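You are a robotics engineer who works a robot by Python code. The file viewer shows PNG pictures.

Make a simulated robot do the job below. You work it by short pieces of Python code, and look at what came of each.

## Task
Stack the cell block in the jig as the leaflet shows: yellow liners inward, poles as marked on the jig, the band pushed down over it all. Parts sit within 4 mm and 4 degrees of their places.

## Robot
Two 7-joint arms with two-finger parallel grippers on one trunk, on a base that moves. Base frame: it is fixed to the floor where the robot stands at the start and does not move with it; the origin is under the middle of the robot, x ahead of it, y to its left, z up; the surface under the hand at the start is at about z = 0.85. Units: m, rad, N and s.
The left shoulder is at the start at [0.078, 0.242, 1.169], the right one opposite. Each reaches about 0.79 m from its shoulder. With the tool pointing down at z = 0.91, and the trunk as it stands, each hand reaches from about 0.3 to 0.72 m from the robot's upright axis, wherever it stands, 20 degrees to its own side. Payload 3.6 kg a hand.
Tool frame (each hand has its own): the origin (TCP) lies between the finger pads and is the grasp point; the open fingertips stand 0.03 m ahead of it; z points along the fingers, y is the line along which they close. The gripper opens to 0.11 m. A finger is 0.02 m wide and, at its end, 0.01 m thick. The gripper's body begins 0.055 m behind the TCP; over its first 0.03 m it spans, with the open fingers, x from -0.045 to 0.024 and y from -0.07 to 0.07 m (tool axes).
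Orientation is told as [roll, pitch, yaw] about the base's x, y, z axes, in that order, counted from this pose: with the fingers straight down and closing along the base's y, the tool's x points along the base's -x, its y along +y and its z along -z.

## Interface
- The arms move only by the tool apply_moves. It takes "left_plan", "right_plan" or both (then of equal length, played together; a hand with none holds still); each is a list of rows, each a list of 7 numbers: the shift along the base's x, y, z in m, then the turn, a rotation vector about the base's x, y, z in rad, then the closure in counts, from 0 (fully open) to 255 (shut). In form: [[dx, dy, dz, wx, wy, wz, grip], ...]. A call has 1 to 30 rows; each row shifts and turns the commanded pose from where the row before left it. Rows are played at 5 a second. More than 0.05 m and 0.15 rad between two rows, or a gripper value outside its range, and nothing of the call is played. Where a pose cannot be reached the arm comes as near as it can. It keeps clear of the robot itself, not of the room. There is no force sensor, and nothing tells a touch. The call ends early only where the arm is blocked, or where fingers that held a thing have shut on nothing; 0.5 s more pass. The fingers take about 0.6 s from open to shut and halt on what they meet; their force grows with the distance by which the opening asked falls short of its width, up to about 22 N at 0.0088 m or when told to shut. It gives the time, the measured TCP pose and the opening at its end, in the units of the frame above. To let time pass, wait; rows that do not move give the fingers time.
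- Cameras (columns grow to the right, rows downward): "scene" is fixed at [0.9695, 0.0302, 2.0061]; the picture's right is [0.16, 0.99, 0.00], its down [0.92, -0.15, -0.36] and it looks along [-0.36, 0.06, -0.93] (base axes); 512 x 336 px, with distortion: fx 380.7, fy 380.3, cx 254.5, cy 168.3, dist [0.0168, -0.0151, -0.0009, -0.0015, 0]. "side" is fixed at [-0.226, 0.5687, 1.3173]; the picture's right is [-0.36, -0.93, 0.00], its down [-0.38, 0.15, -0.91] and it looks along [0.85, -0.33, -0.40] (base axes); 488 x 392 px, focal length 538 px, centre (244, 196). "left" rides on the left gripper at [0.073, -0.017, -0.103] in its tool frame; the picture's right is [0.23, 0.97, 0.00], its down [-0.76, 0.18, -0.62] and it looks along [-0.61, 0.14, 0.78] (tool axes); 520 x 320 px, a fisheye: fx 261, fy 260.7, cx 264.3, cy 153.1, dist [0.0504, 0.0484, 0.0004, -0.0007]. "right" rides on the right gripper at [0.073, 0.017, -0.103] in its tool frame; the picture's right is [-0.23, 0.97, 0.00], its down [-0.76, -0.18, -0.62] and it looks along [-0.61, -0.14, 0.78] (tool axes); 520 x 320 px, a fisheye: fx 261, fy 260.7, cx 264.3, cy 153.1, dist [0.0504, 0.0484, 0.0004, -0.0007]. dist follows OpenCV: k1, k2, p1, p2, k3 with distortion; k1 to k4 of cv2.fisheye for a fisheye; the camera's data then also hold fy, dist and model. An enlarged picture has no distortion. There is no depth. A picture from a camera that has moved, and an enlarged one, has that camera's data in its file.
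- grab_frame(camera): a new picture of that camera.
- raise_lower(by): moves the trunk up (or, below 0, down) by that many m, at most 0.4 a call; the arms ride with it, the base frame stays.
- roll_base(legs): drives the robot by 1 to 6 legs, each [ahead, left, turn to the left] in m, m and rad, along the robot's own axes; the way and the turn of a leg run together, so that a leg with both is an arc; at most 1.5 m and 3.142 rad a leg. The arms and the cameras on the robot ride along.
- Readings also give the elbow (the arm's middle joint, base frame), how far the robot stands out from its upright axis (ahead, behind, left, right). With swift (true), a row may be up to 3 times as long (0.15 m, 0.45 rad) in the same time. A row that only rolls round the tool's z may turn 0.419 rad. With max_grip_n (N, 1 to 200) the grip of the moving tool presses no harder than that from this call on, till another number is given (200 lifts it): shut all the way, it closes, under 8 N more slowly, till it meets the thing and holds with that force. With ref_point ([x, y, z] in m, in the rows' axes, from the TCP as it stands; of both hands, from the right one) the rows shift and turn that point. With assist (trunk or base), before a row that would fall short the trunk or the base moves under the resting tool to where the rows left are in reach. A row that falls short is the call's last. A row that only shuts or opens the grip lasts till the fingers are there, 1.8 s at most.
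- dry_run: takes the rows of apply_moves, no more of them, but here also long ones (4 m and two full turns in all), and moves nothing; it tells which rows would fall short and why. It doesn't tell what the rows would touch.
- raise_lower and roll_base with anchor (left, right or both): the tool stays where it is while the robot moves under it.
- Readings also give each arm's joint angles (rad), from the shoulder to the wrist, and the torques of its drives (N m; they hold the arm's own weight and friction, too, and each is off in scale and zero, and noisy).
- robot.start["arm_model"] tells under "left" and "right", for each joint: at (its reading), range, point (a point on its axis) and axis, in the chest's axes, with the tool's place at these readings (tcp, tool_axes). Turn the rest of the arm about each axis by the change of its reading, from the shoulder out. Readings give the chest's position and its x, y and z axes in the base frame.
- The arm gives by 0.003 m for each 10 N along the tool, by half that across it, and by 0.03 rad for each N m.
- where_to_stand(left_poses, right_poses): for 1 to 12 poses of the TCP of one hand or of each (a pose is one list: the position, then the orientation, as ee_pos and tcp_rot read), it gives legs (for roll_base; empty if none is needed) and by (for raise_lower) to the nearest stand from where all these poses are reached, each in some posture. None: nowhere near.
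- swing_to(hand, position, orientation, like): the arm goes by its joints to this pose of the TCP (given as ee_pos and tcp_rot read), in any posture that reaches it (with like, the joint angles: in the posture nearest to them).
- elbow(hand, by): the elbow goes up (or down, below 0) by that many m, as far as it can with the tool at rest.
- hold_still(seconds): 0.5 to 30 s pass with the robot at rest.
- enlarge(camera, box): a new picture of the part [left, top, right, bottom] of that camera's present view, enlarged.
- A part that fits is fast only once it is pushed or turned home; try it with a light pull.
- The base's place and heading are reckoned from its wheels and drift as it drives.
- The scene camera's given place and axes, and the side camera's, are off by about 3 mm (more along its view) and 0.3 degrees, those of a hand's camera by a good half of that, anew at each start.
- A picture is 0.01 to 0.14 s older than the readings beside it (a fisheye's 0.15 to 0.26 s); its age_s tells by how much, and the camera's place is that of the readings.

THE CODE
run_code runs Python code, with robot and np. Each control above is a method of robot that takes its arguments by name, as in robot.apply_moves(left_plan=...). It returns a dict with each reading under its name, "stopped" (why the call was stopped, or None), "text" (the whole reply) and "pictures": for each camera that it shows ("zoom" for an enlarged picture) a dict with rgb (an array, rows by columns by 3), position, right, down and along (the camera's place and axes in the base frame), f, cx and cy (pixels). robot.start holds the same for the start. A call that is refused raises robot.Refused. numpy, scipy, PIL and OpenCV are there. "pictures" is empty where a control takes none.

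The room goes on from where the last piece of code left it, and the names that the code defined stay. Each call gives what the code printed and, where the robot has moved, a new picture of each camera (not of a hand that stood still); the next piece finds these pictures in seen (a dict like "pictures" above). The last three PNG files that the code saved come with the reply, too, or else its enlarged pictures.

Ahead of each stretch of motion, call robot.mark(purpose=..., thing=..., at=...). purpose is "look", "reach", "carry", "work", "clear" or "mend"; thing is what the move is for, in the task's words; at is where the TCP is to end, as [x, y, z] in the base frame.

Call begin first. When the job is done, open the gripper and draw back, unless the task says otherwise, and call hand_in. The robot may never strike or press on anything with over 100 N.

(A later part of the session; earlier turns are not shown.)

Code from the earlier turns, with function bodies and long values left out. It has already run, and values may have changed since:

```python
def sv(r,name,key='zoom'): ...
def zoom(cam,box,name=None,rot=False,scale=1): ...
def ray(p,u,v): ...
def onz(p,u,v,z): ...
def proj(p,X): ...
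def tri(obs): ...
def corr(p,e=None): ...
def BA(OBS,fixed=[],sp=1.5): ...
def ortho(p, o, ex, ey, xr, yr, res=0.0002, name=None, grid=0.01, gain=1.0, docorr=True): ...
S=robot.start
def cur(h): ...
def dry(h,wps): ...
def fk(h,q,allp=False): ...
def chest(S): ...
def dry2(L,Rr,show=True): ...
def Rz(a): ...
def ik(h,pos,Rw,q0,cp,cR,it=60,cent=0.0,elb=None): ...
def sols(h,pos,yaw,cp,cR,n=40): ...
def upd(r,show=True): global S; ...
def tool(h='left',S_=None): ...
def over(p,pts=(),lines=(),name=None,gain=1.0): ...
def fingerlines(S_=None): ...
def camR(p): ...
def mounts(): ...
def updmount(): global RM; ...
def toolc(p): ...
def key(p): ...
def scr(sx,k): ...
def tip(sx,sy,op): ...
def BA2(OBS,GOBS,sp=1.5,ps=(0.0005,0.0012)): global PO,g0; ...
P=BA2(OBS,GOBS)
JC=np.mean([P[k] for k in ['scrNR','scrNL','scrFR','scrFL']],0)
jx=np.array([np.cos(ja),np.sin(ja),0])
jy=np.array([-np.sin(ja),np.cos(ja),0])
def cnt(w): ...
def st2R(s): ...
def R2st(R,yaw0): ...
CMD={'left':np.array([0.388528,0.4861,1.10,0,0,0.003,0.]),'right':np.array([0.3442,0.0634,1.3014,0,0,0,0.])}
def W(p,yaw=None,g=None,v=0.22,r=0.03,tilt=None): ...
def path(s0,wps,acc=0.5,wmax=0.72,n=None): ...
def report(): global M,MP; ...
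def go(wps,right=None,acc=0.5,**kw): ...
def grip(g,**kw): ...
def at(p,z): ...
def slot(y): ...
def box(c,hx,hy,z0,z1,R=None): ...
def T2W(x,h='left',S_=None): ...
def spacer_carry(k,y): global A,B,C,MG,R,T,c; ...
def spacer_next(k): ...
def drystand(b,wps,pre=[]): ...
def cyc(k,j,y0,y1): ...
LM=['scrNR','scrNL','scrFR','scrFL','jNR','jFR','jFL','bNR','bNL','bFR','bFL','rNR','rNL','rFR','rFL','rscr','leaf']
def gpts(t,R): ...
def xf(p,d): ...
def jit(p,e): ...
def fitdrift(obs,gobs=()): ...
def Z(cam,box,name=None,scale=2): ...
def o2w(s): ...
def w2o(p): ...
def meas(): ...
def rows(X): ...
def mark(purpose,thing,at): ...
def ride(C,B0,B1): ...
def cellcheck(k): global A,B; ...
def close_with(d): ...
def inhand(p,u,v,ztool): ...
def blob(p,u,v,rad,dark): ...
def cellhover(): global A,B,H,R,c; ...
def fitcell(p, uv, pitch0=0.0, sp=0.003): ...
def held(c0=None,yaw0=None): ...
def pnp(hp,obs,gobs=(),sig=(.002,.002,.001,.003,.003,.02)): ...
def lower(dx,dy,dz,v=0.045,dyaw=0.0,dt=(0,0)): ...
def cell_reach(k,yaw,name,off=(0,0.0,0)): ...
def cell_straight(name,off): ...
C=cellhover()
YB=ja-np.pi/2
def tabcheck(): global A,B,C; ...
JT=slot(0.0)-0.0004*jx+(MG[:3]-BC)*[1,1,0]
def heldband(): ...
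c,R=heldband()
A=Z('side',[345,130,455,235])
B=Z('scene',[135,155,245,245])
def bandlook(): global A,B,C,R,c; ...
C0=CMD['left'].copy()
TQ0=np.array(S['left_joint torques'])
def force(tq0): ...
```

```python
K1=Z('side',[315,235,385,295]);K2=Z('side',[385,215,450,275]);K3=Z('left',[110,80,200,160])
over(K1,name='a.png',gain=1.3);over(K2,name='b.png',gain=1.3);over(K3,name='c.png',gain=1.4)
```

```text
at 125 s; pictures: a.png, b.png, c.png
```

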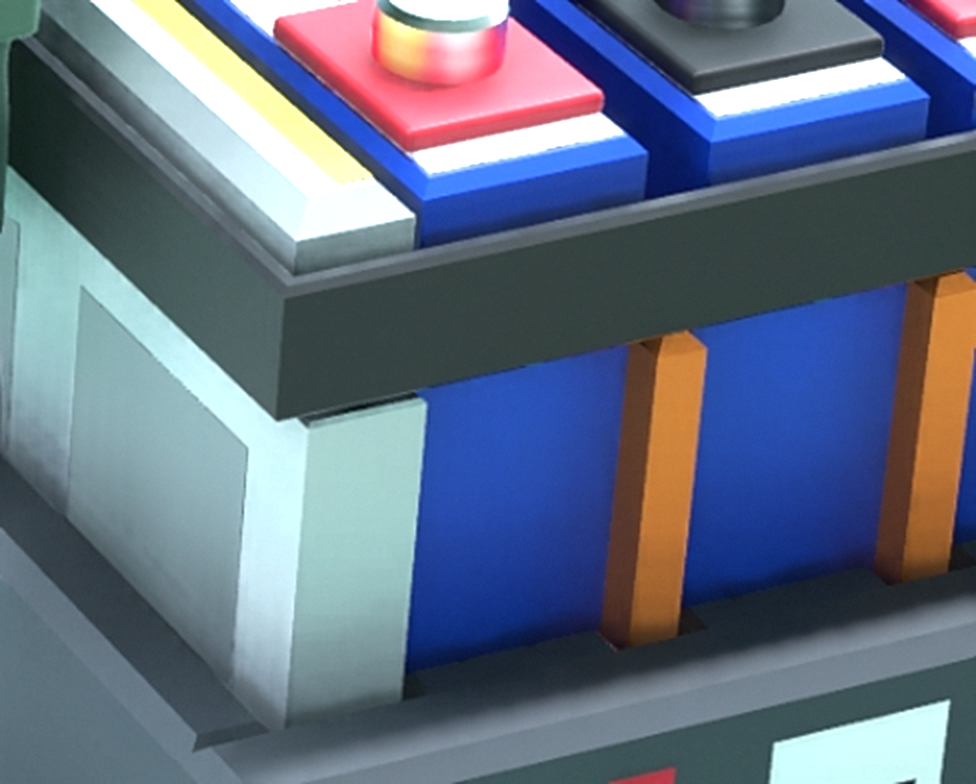

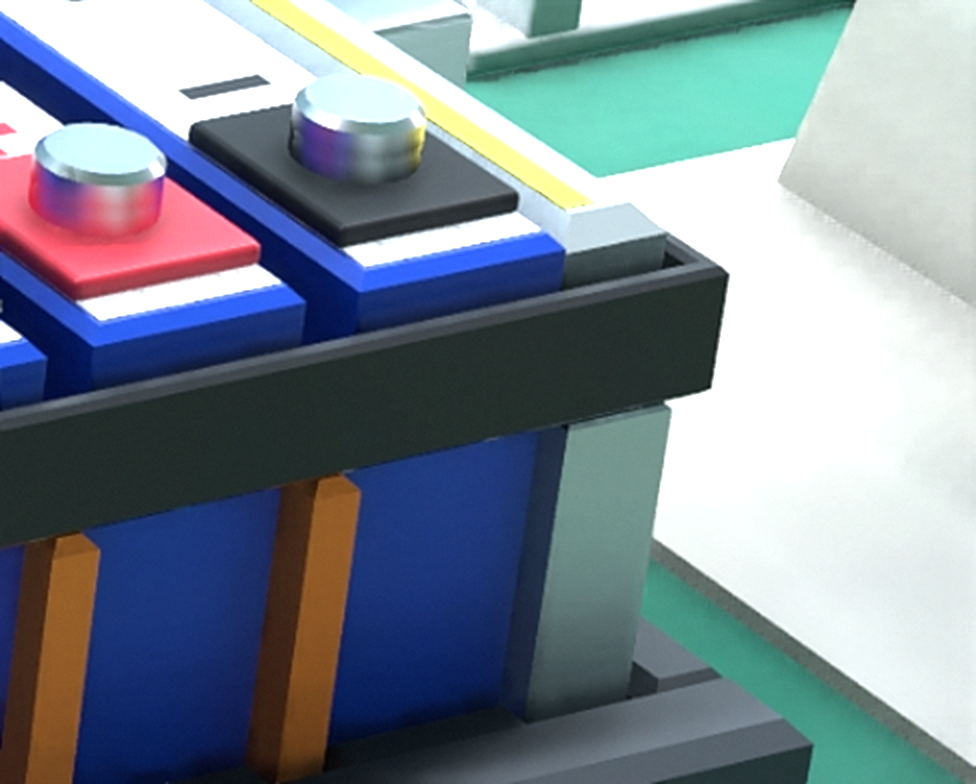

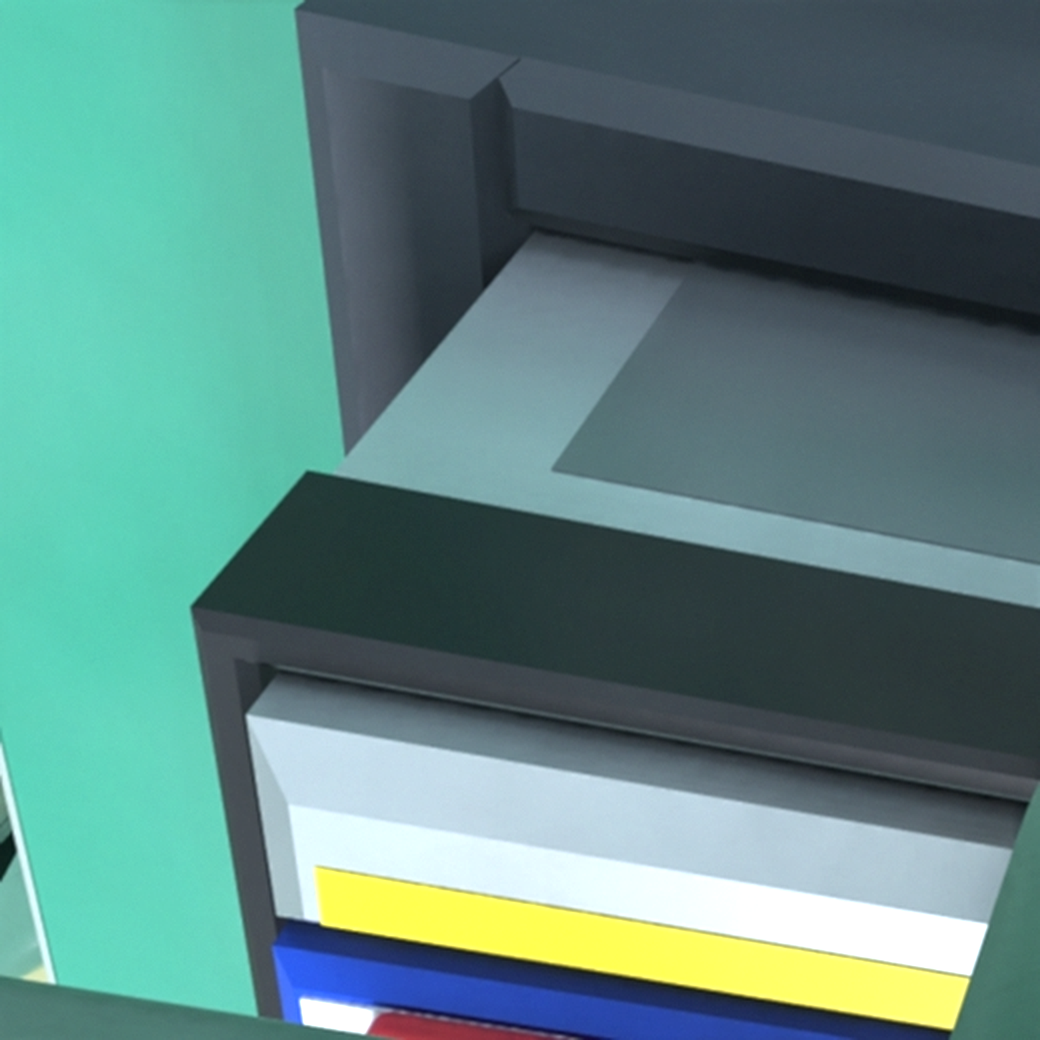

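```python
mark('work','band',at(JT,0.957))
C0=CMD['left'].copy()
go([W(C0[:3]+[0.0,0.0,-0.0035],v=0.01,tilt=C0[3:5]+[0.012,0])])
force(TQ0);c,R=heldband();print(c,R2st(R,0))
K1b=Z('side',[315,235,385,295]);K2b=Z('side',[385,215,450,275]);K3b=Z('left',[110,80,200,160])
over(K1b,name='a.png',gain=1.3);over(K2b,name='b.png',gain=1.3);over(K3b,name='c.png',gain=1.4)
```

```text
t 125.9 stopped None L [0.3862, 0.2443, 0.9587] [0.002, -0.001, -1.559] open 0.0297 q [0.534, 1.573, -1.211, 2.334, 1.363, -1.25, 0.089] elb [0.2959, 0.4713, 1.3011]
   tq [0.05, 5.9, 0.78, 0.9, 0.04, 0.37, -0.04] chest [0.0455, -0.0211, 1.3214] base [0.0259, -0.0142, -0.395]
   rows 2
   meas [ 0.3873  0.2421  0.959  -0.0012 -0.0033 -1.5679] err mm [-0.1  0.2  6. ] mrad [-13.2  -3.3  -1.4]
wrench by hand [  1.25  -5.27 -24.48   0.76   0.17   0.04]
[0.388  0.1462 0.9365] [np.float64(-0.0025164769899075796), np.float64(-0.004269937596816091), np.float64(0.0060551112603010005)]
at 126 s; pictures: scene, side, a.png, b.png, c.png
```

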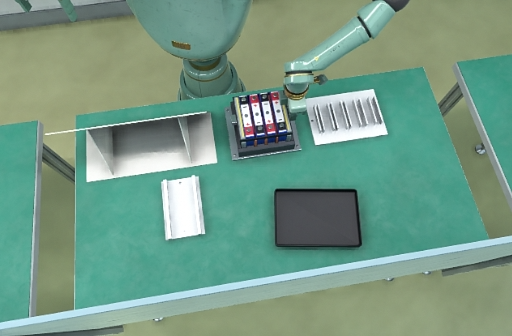

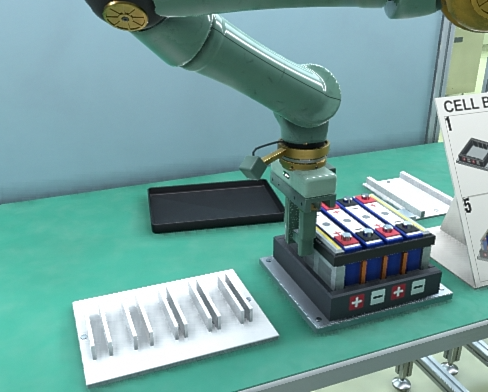

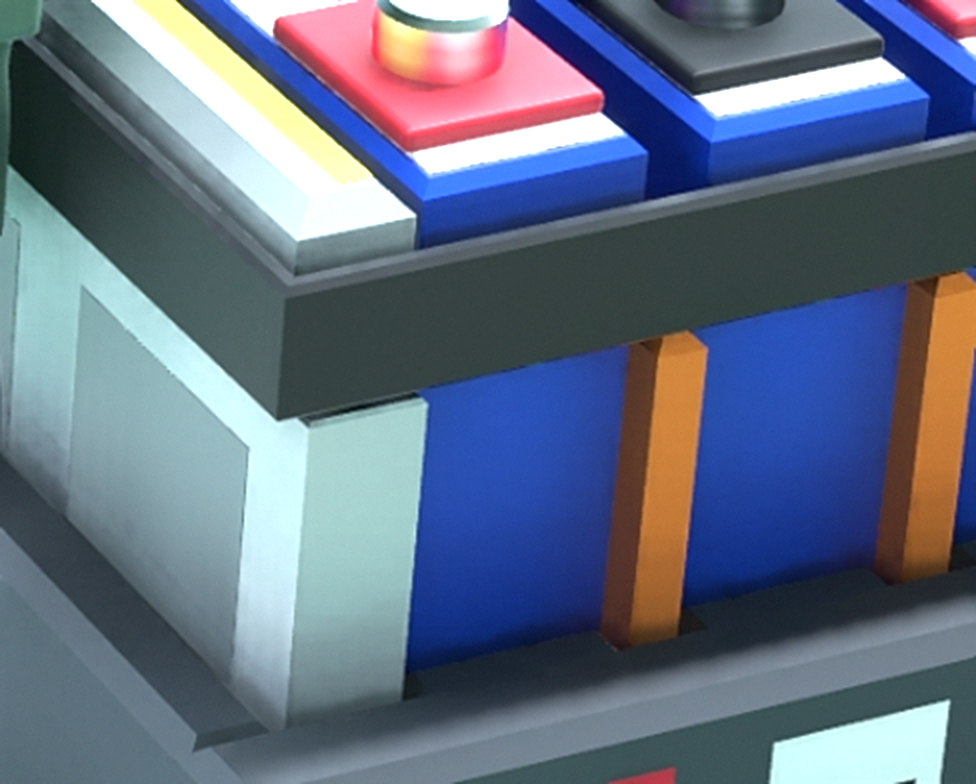

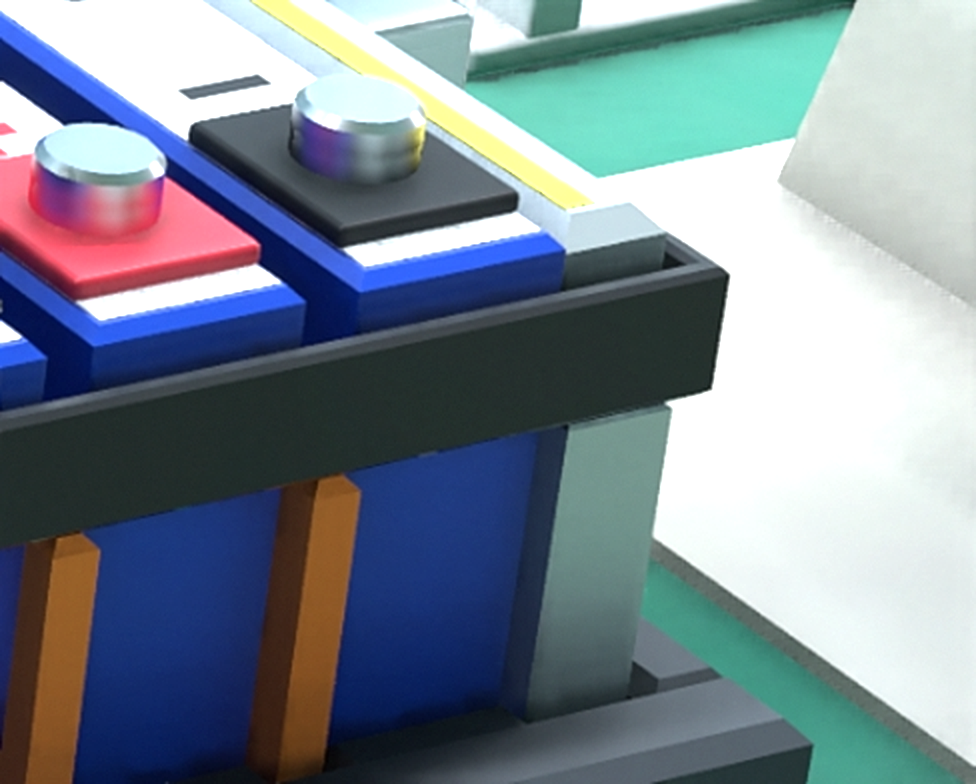

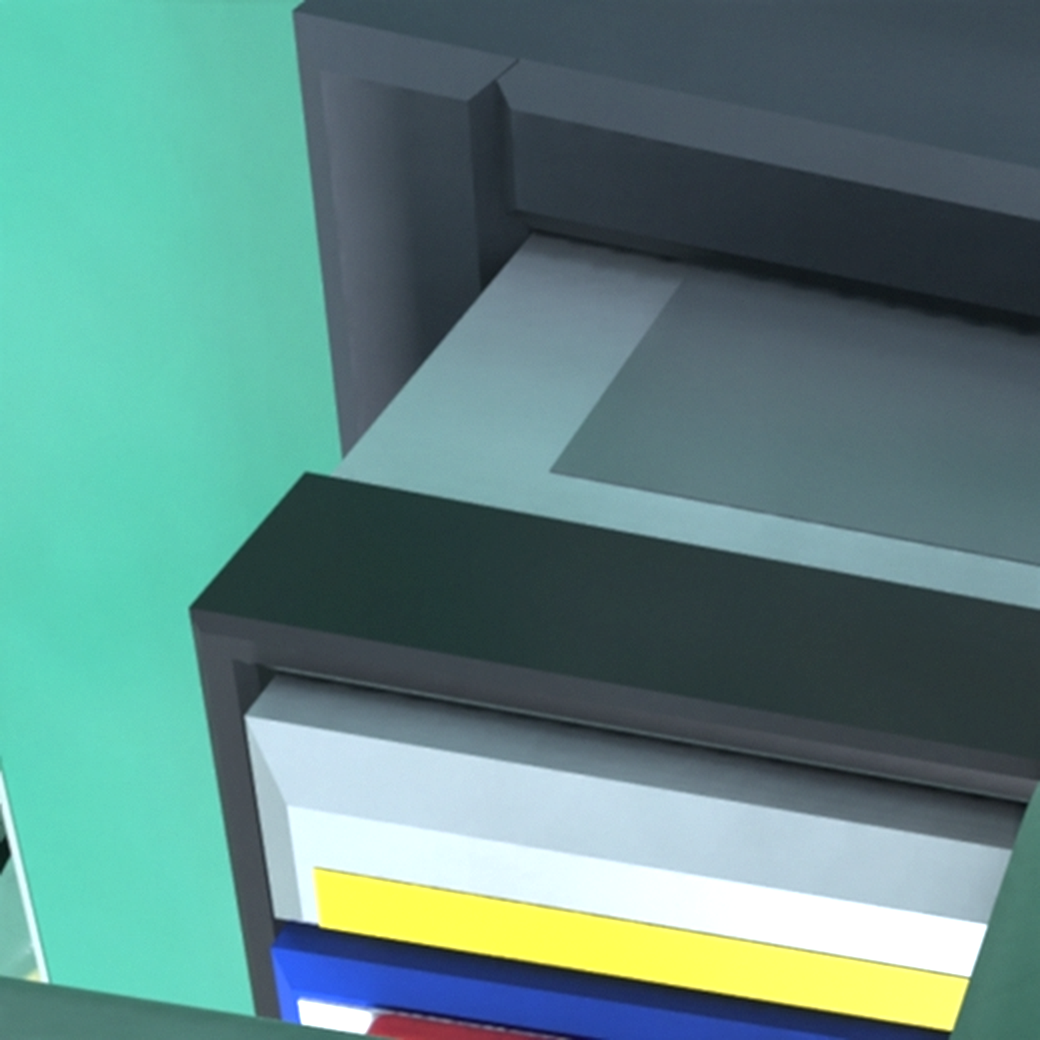

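```python
mark('work','band',at(JT,0.961))
C0=CMD['left'].copy()
go([W(C0[:3]+[0.0,0.0,0.0088],v=0.015,tilt=C0[3:5]-[0.013,0])])
force(TQ0);c,R=heldband();print(c,R2st(R,0))
K1c=Z('side',[315,235,385,295]);K2c=Z('side',[385,215,450,275])
over(K1c,name='a.png',gain=1.3);over(K2c,name='b.png',gain=1.3)
```

```text
t 127.4 stopped None L [0.3853, 0.2428, 0.9612] [0.0, -0.001, -1.558] open 0.0296 q [0.534, 1.578, -1.208, 2.342, 1.368, -1.257, 0.096] elb [0.3005, 0.4743, 1.3033]
   tq [5.16, 9.99, 4.84, 3.05, 0.04, 0.31, -0.05] chest [0.0459, -0.0211, 1.322] base [0.0259, -0.0142, -0.395]
   rows 4
   meas [ 0.3867  0.2416  0.961  -0.0016 -0.0009 -1.5676] err mm [-0.6 -0.3 -0.8] mrad [-0.6 -0.9 -1.1]
wrench by hand [ 1.49 -1.38 -0.14  0.11  0.26  0.03]
[0.3874 0.1457 0.9385] [np.float64(-0.002893536500152772), np.float64(-0.001853354891753933), np.float64(0.00632023826110135)]
at 127 s; pictures: scene, side, a.png, b.png
```

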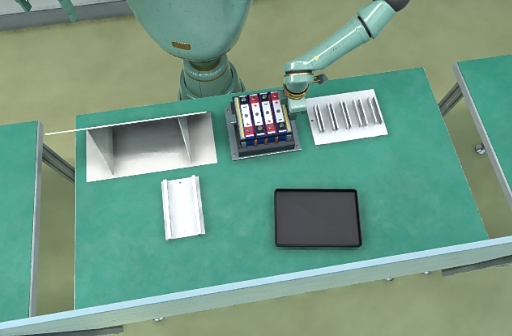

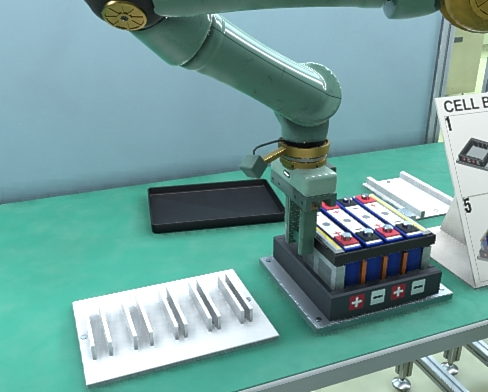

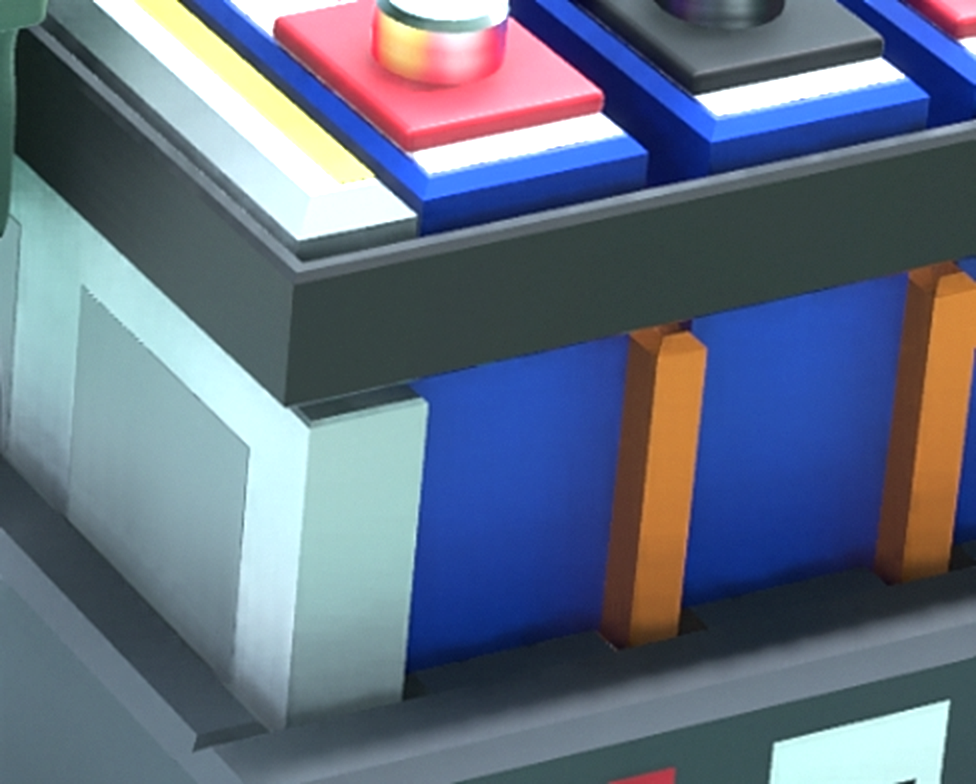

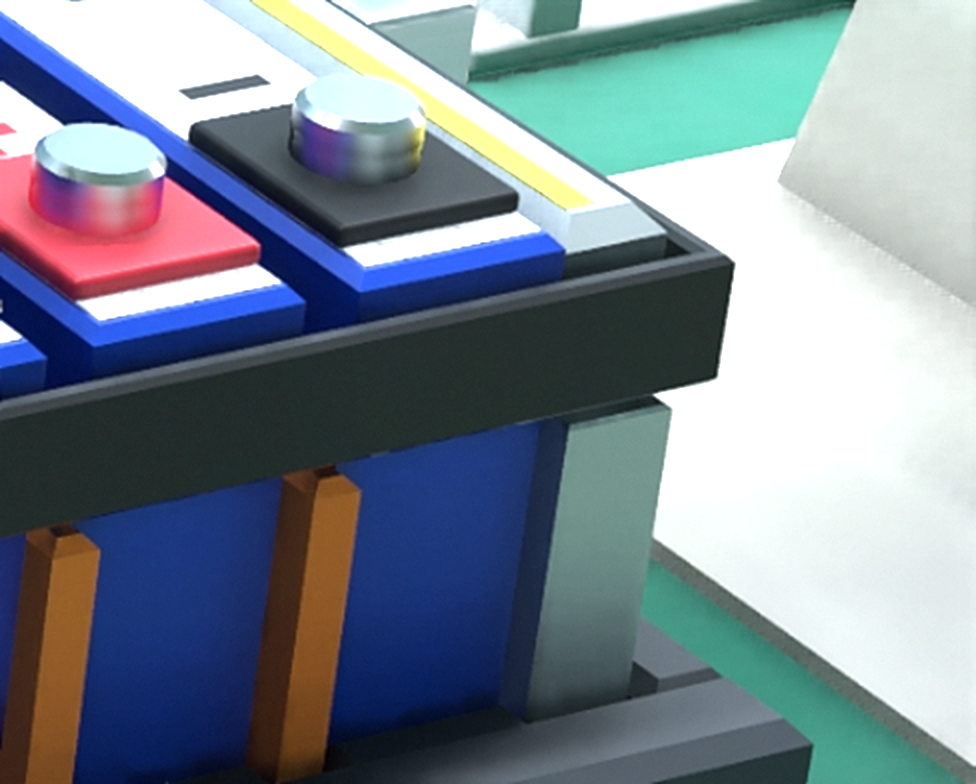

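```python
mark('work','band',at(JT,0.9585))
C0=CMD['left'].copy()
go([W(C0[:3]+[0.0,0.0004,-0.002],v=0.02,r=0.0005),W(C0[:3]+[0.0,0.0004,-0.0105],v=0.02,tilt=C0[3:5]+[0.016,0])])
force(TQ0);c,R=heldband();print(c,R2st(R,0))
go([W(C0[:3]+[0.0,0.0004,-0.003],v=0.025,tilt=C0[3:5]+[0.003,0])])
force(TQ0);c,R=heldband();print(c,R2st(R,0))
K1d=Z('side',[315,235,385,295]);K2d=Z('side',[385,215,450,275])
over(K1d,name='a.png',gain=1.3);over(K2d,name='b.png',gain=1.3)
```

```text
t 128.3 stopped None L [0.3863, 0.2424, 0.9593] [0.006, 0.002, -1.56] open 0.0297 q [0.531, 1.567, -1.208, 2.334, 1.358, -1.258, 0.098] elb [0.2953, 0.4736, 1.3015]
   tq [-0.27, 5.37, 0.14, 1.13, 0.12, 0.38, -0.04] chest [0.0444, -0.0214, 1.3216] base [0.0259, -0.0142, -0.395]
   rows 3
   meas [ 0.3875  0.2414  0.9588  0.0024 -0.0059 -1.5701] err mm [ 0.1 -0.9  7.5] mrad [-12.6  -5.9  -3.7]
wrench by hand [  0.03  -6.25 -26.15   0.96   0.02   0.04]
[0.388  0.1455 0.9358] [np.float64(0.0011024404400393312), np.float64(-0.0069288963683814256), np.float64(0.0037994916466797465)]
t 128.9 stopped None L [0.3864, 0.2427, 0.9592] [0.005, -0.002, -1.559] open 0.0296 q [0.529, 1.574, -1.206, 2.337, 1.358, -1.253, 0.094] elb [0.2981, 0.4755, 1.3028]
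   tq [3.69, 10.42, 4.05, 2.83, 0.27, -0.05, 0.02] chest [0.0464, -0.0221, 1.3212] base [0.0259, -0.0143, -0.397]
   rows 2
   meas [ 0.3876  0.2415  0.9588 -0.0015 -0.0045 -1.5682] err mm [ 0.3 -0.9 -0. ] mrad [-3.5 -4.5 -1.7]
wrench by hand [-0.13 -0.04 -0.91  0.34  0.31  0.1 ]
[0.3883 0.1455 0.9362] [np.float64(-0.00282083611643349), np.float64(-0.00548632219523625), np.float64(0.005736837071364204)]
at 129 s; pictures: scene, side, a.png, b.png
```

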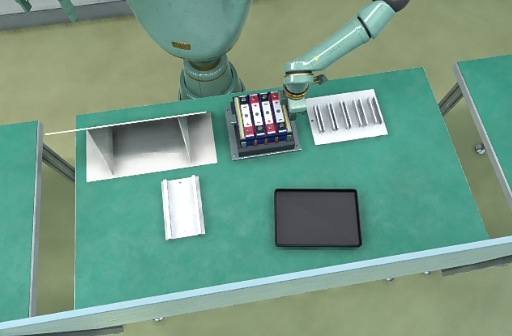

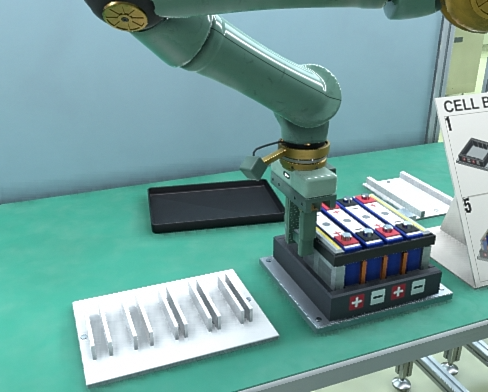

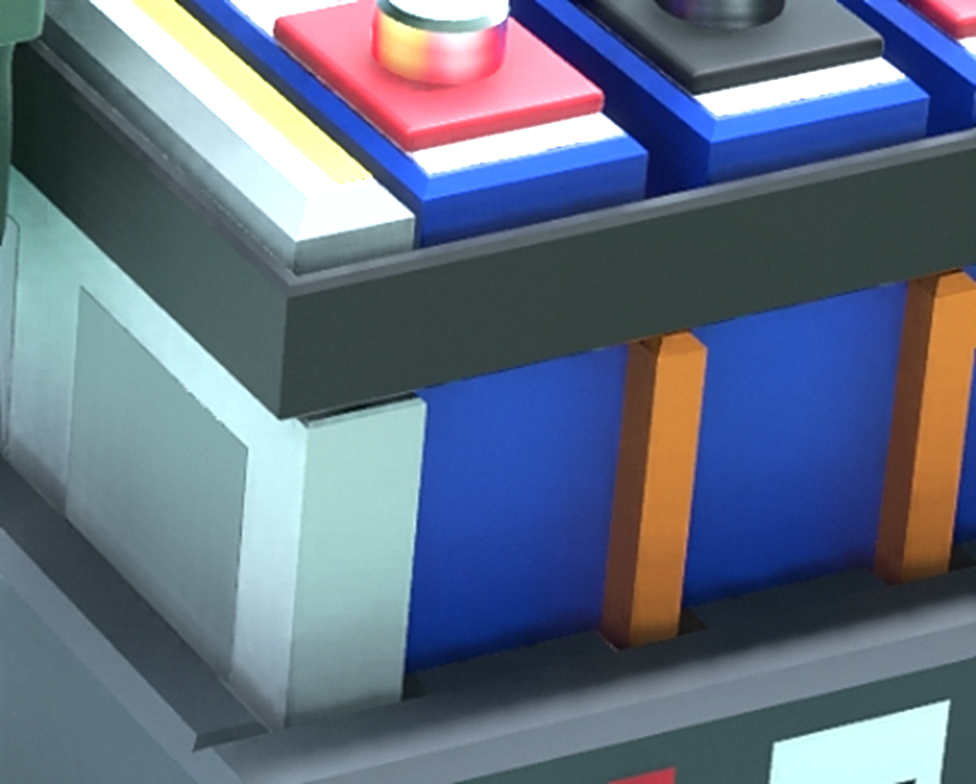

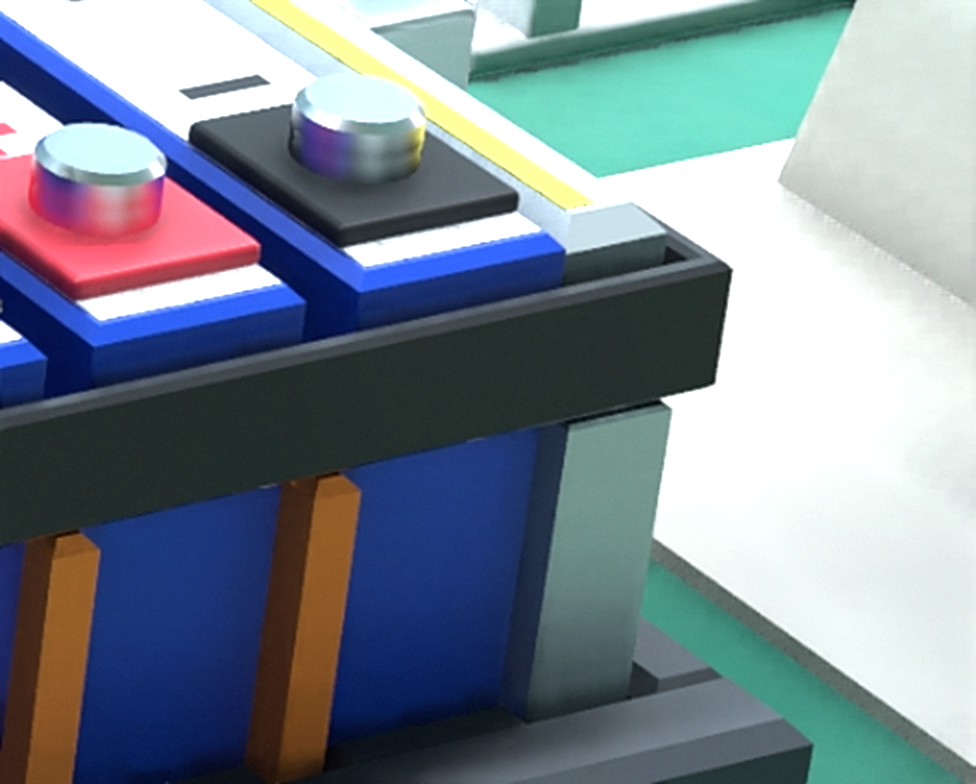

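```python
C0=CMD['left'].copy();END=np.array([0.43,0.32,1.07])
wp=[W(C0[:3]+[0,0.018,0.012],v=0.08,r=0.008),W(END,g=0,v=0.15,tilt=[0,0])]
Ct=C0.copy();Ct[6]=cnt(0.055)
d=robot.dry_run(left_plan=rows(path(Ct,wp)));print(d['text']);assert 'every row' in d['text']
mark('clear','band',END)
grip(cnt(0.055))
go(wp)
A=Z('side',[260,170,450,325],'a.png');B=Z('scene',[220,80,306,165],'b.png')
K2e=Z('side',[385,215,450,275]);over(K2e,name='c.png',gain=1.3)
```

```text
every row is in reach
t 130.1 stopped None L [0.3857, 0.2449, 0.9577] [0.005, -0.002, -1.559] open 0.0547 q [0.527, 1.571, -1.21, 2.335, 1.353, -1.25, 0.096] elb [0.2971, 0.4748, 1.2995]
   tq [4.35, 10.57, 4.09, 1.86, -0.03, 0.0, -0.04] chest [0.0464, -0.022, 1.3214] base [0.0259, -0.0142, -0.395]
   meas [ 0.3865  0.2422  0.9566 -0.0014 -0.0046 -1.5685] err mm [-0.8 -0.1 -2.2] mrad [-3.4 -4.6 -2. ]
t 131.9 stopped None L [0.4275, 0.3225, 1.0702] [-0.003, 0.0, -1.562] open 0.1097 q [0.703, 1.932, -1.093, 2.272, 1.89, -1.271, -0.389] elb [0.2379, 0.4884, 1.394]
   tq [2.85, 9.95, 4.99, -0.38, -0.11, -0.15, 0.01] chest [0.0464, -0.0219, 1.3217] base [0.0259, -0.0142, -0.395]
   rows 7
   meas [ 0.4305  0.32    1.0708  0.0001  0.0026 -1.5707] err mm [0.5 0.  0.8] mrad [ 0.1  2.6 -4.2]
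at 132 s; pictures: scene, left, side, a.png, b.png, c.png
```

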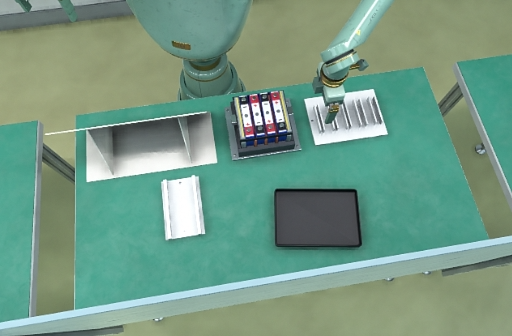

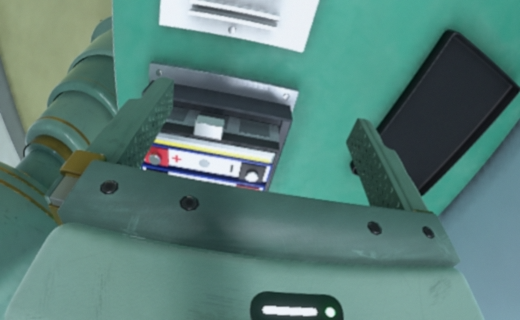

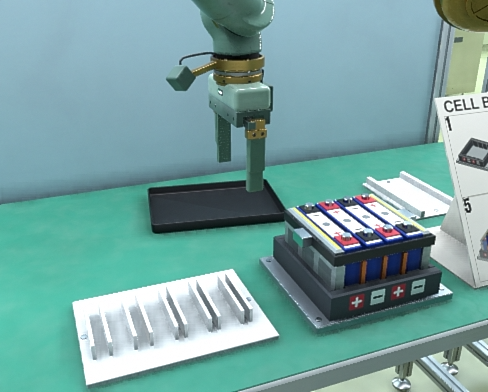

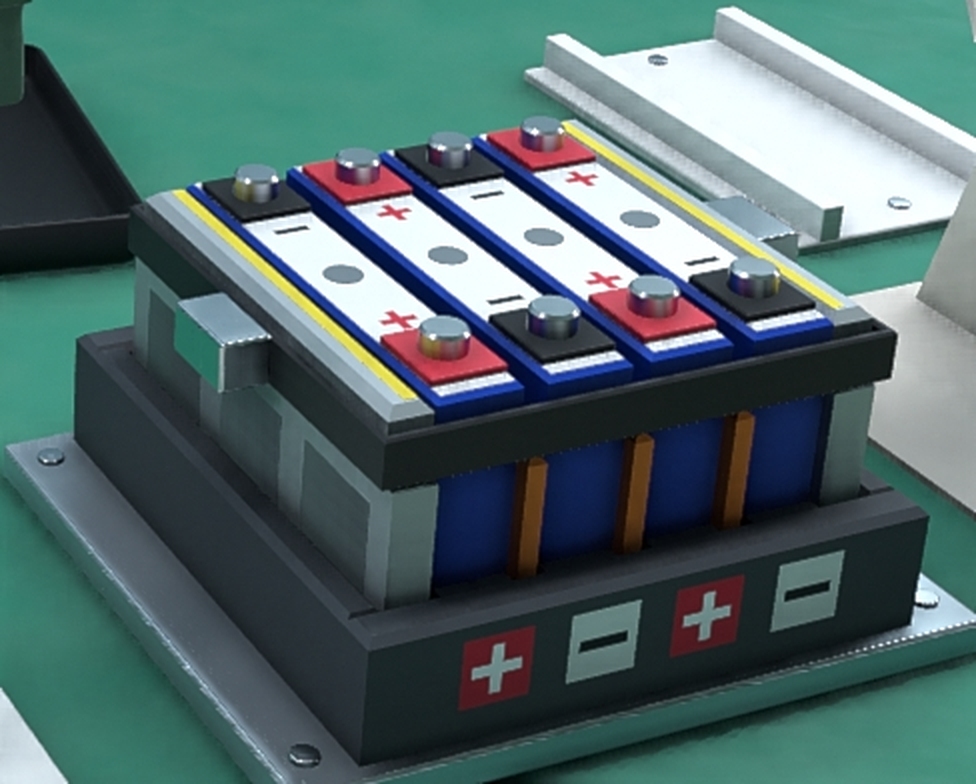

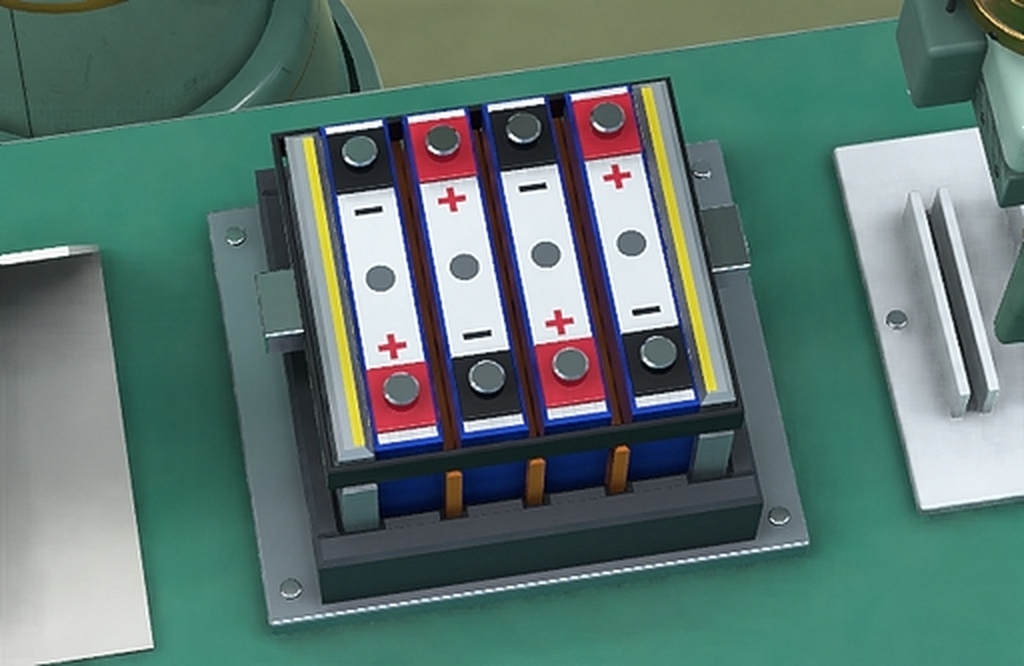

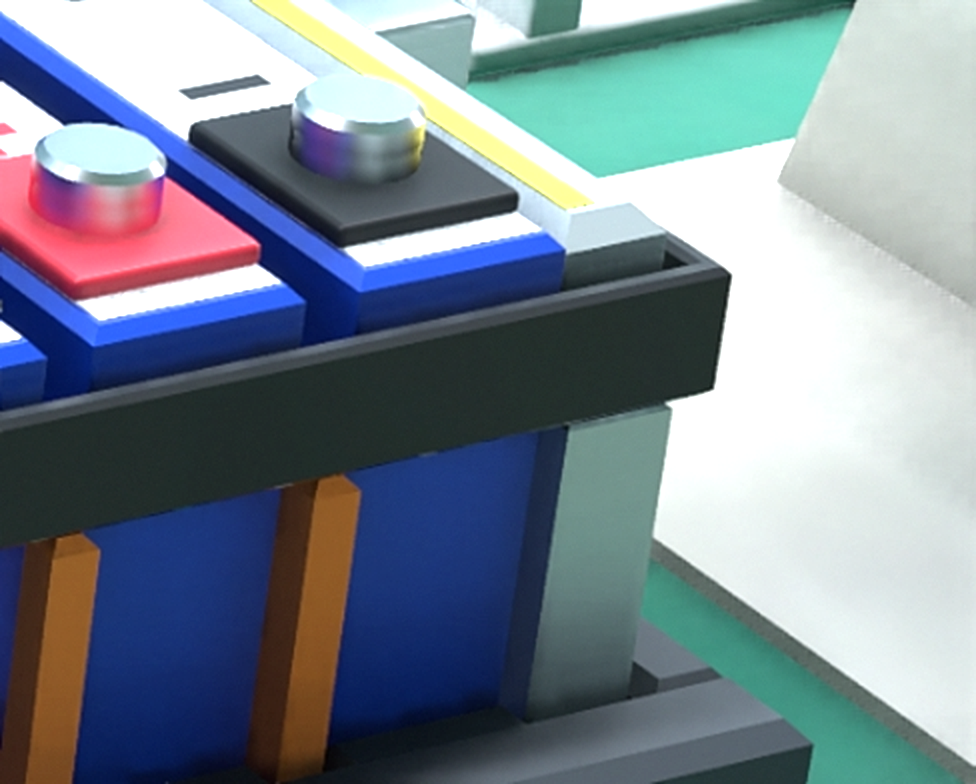

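```python
pairs={'band NL':((669,77),(385,440)),'band NR':((271,133),(896,333)),'band FL':((741,406),(128,207)),
'cell1':((631,243),(343,274)),'cell2':((545,255),(447,255)),'cell3':((464,267),(543,237)),'cell4':((380,278),(639,219)),
'plateL N':((646,88),(408,397)),'plateL F':((712,391),(180,191)),'plateR N':((308,139),(835,307)),'plateR F':((359,447),(568,123))}
for n,(s,d) in pairs.items():
    X,res=tri([(corr(B),*s),(corr(A),*d)]);X=X-JC;print(n,(np.array([X@jx,X@jy,X[2]])*1000).round(1),(res*1000).round(1))
```

```text
band NL [-77.7  81.8  91.7] [0.1 0.1]
band NR [-77.9 -83.8  91.3] [0.3 0.3]
band FL [75.8 82.5 91.5] [1.3 1.3]
cell1 [ 0.  51.  98.2] [0.1 0.1]
cell2 [-0.2 16.2 98.1] [0.2 0.2]
cell3 [ -0.1 -16.8  98.1] [0.1 0.1]
cell4 [ -0.5 -50.6  98.2] [0.2 0.2]
plateL N [-69.9  70.5  98.2] [0.3 0.3]
plateL F [69.6 69.8 97.6] [0.5 0.5]
plateR N [-68.5 -69.4  97.8] [0.5 0.5]
plateR F [ 70.7 -71.2  97.3] [1.1 1.1]
at 132 s; pictures: none, as the robot has not moved
```

Request:
hand_in()

```text
Handed in.
```

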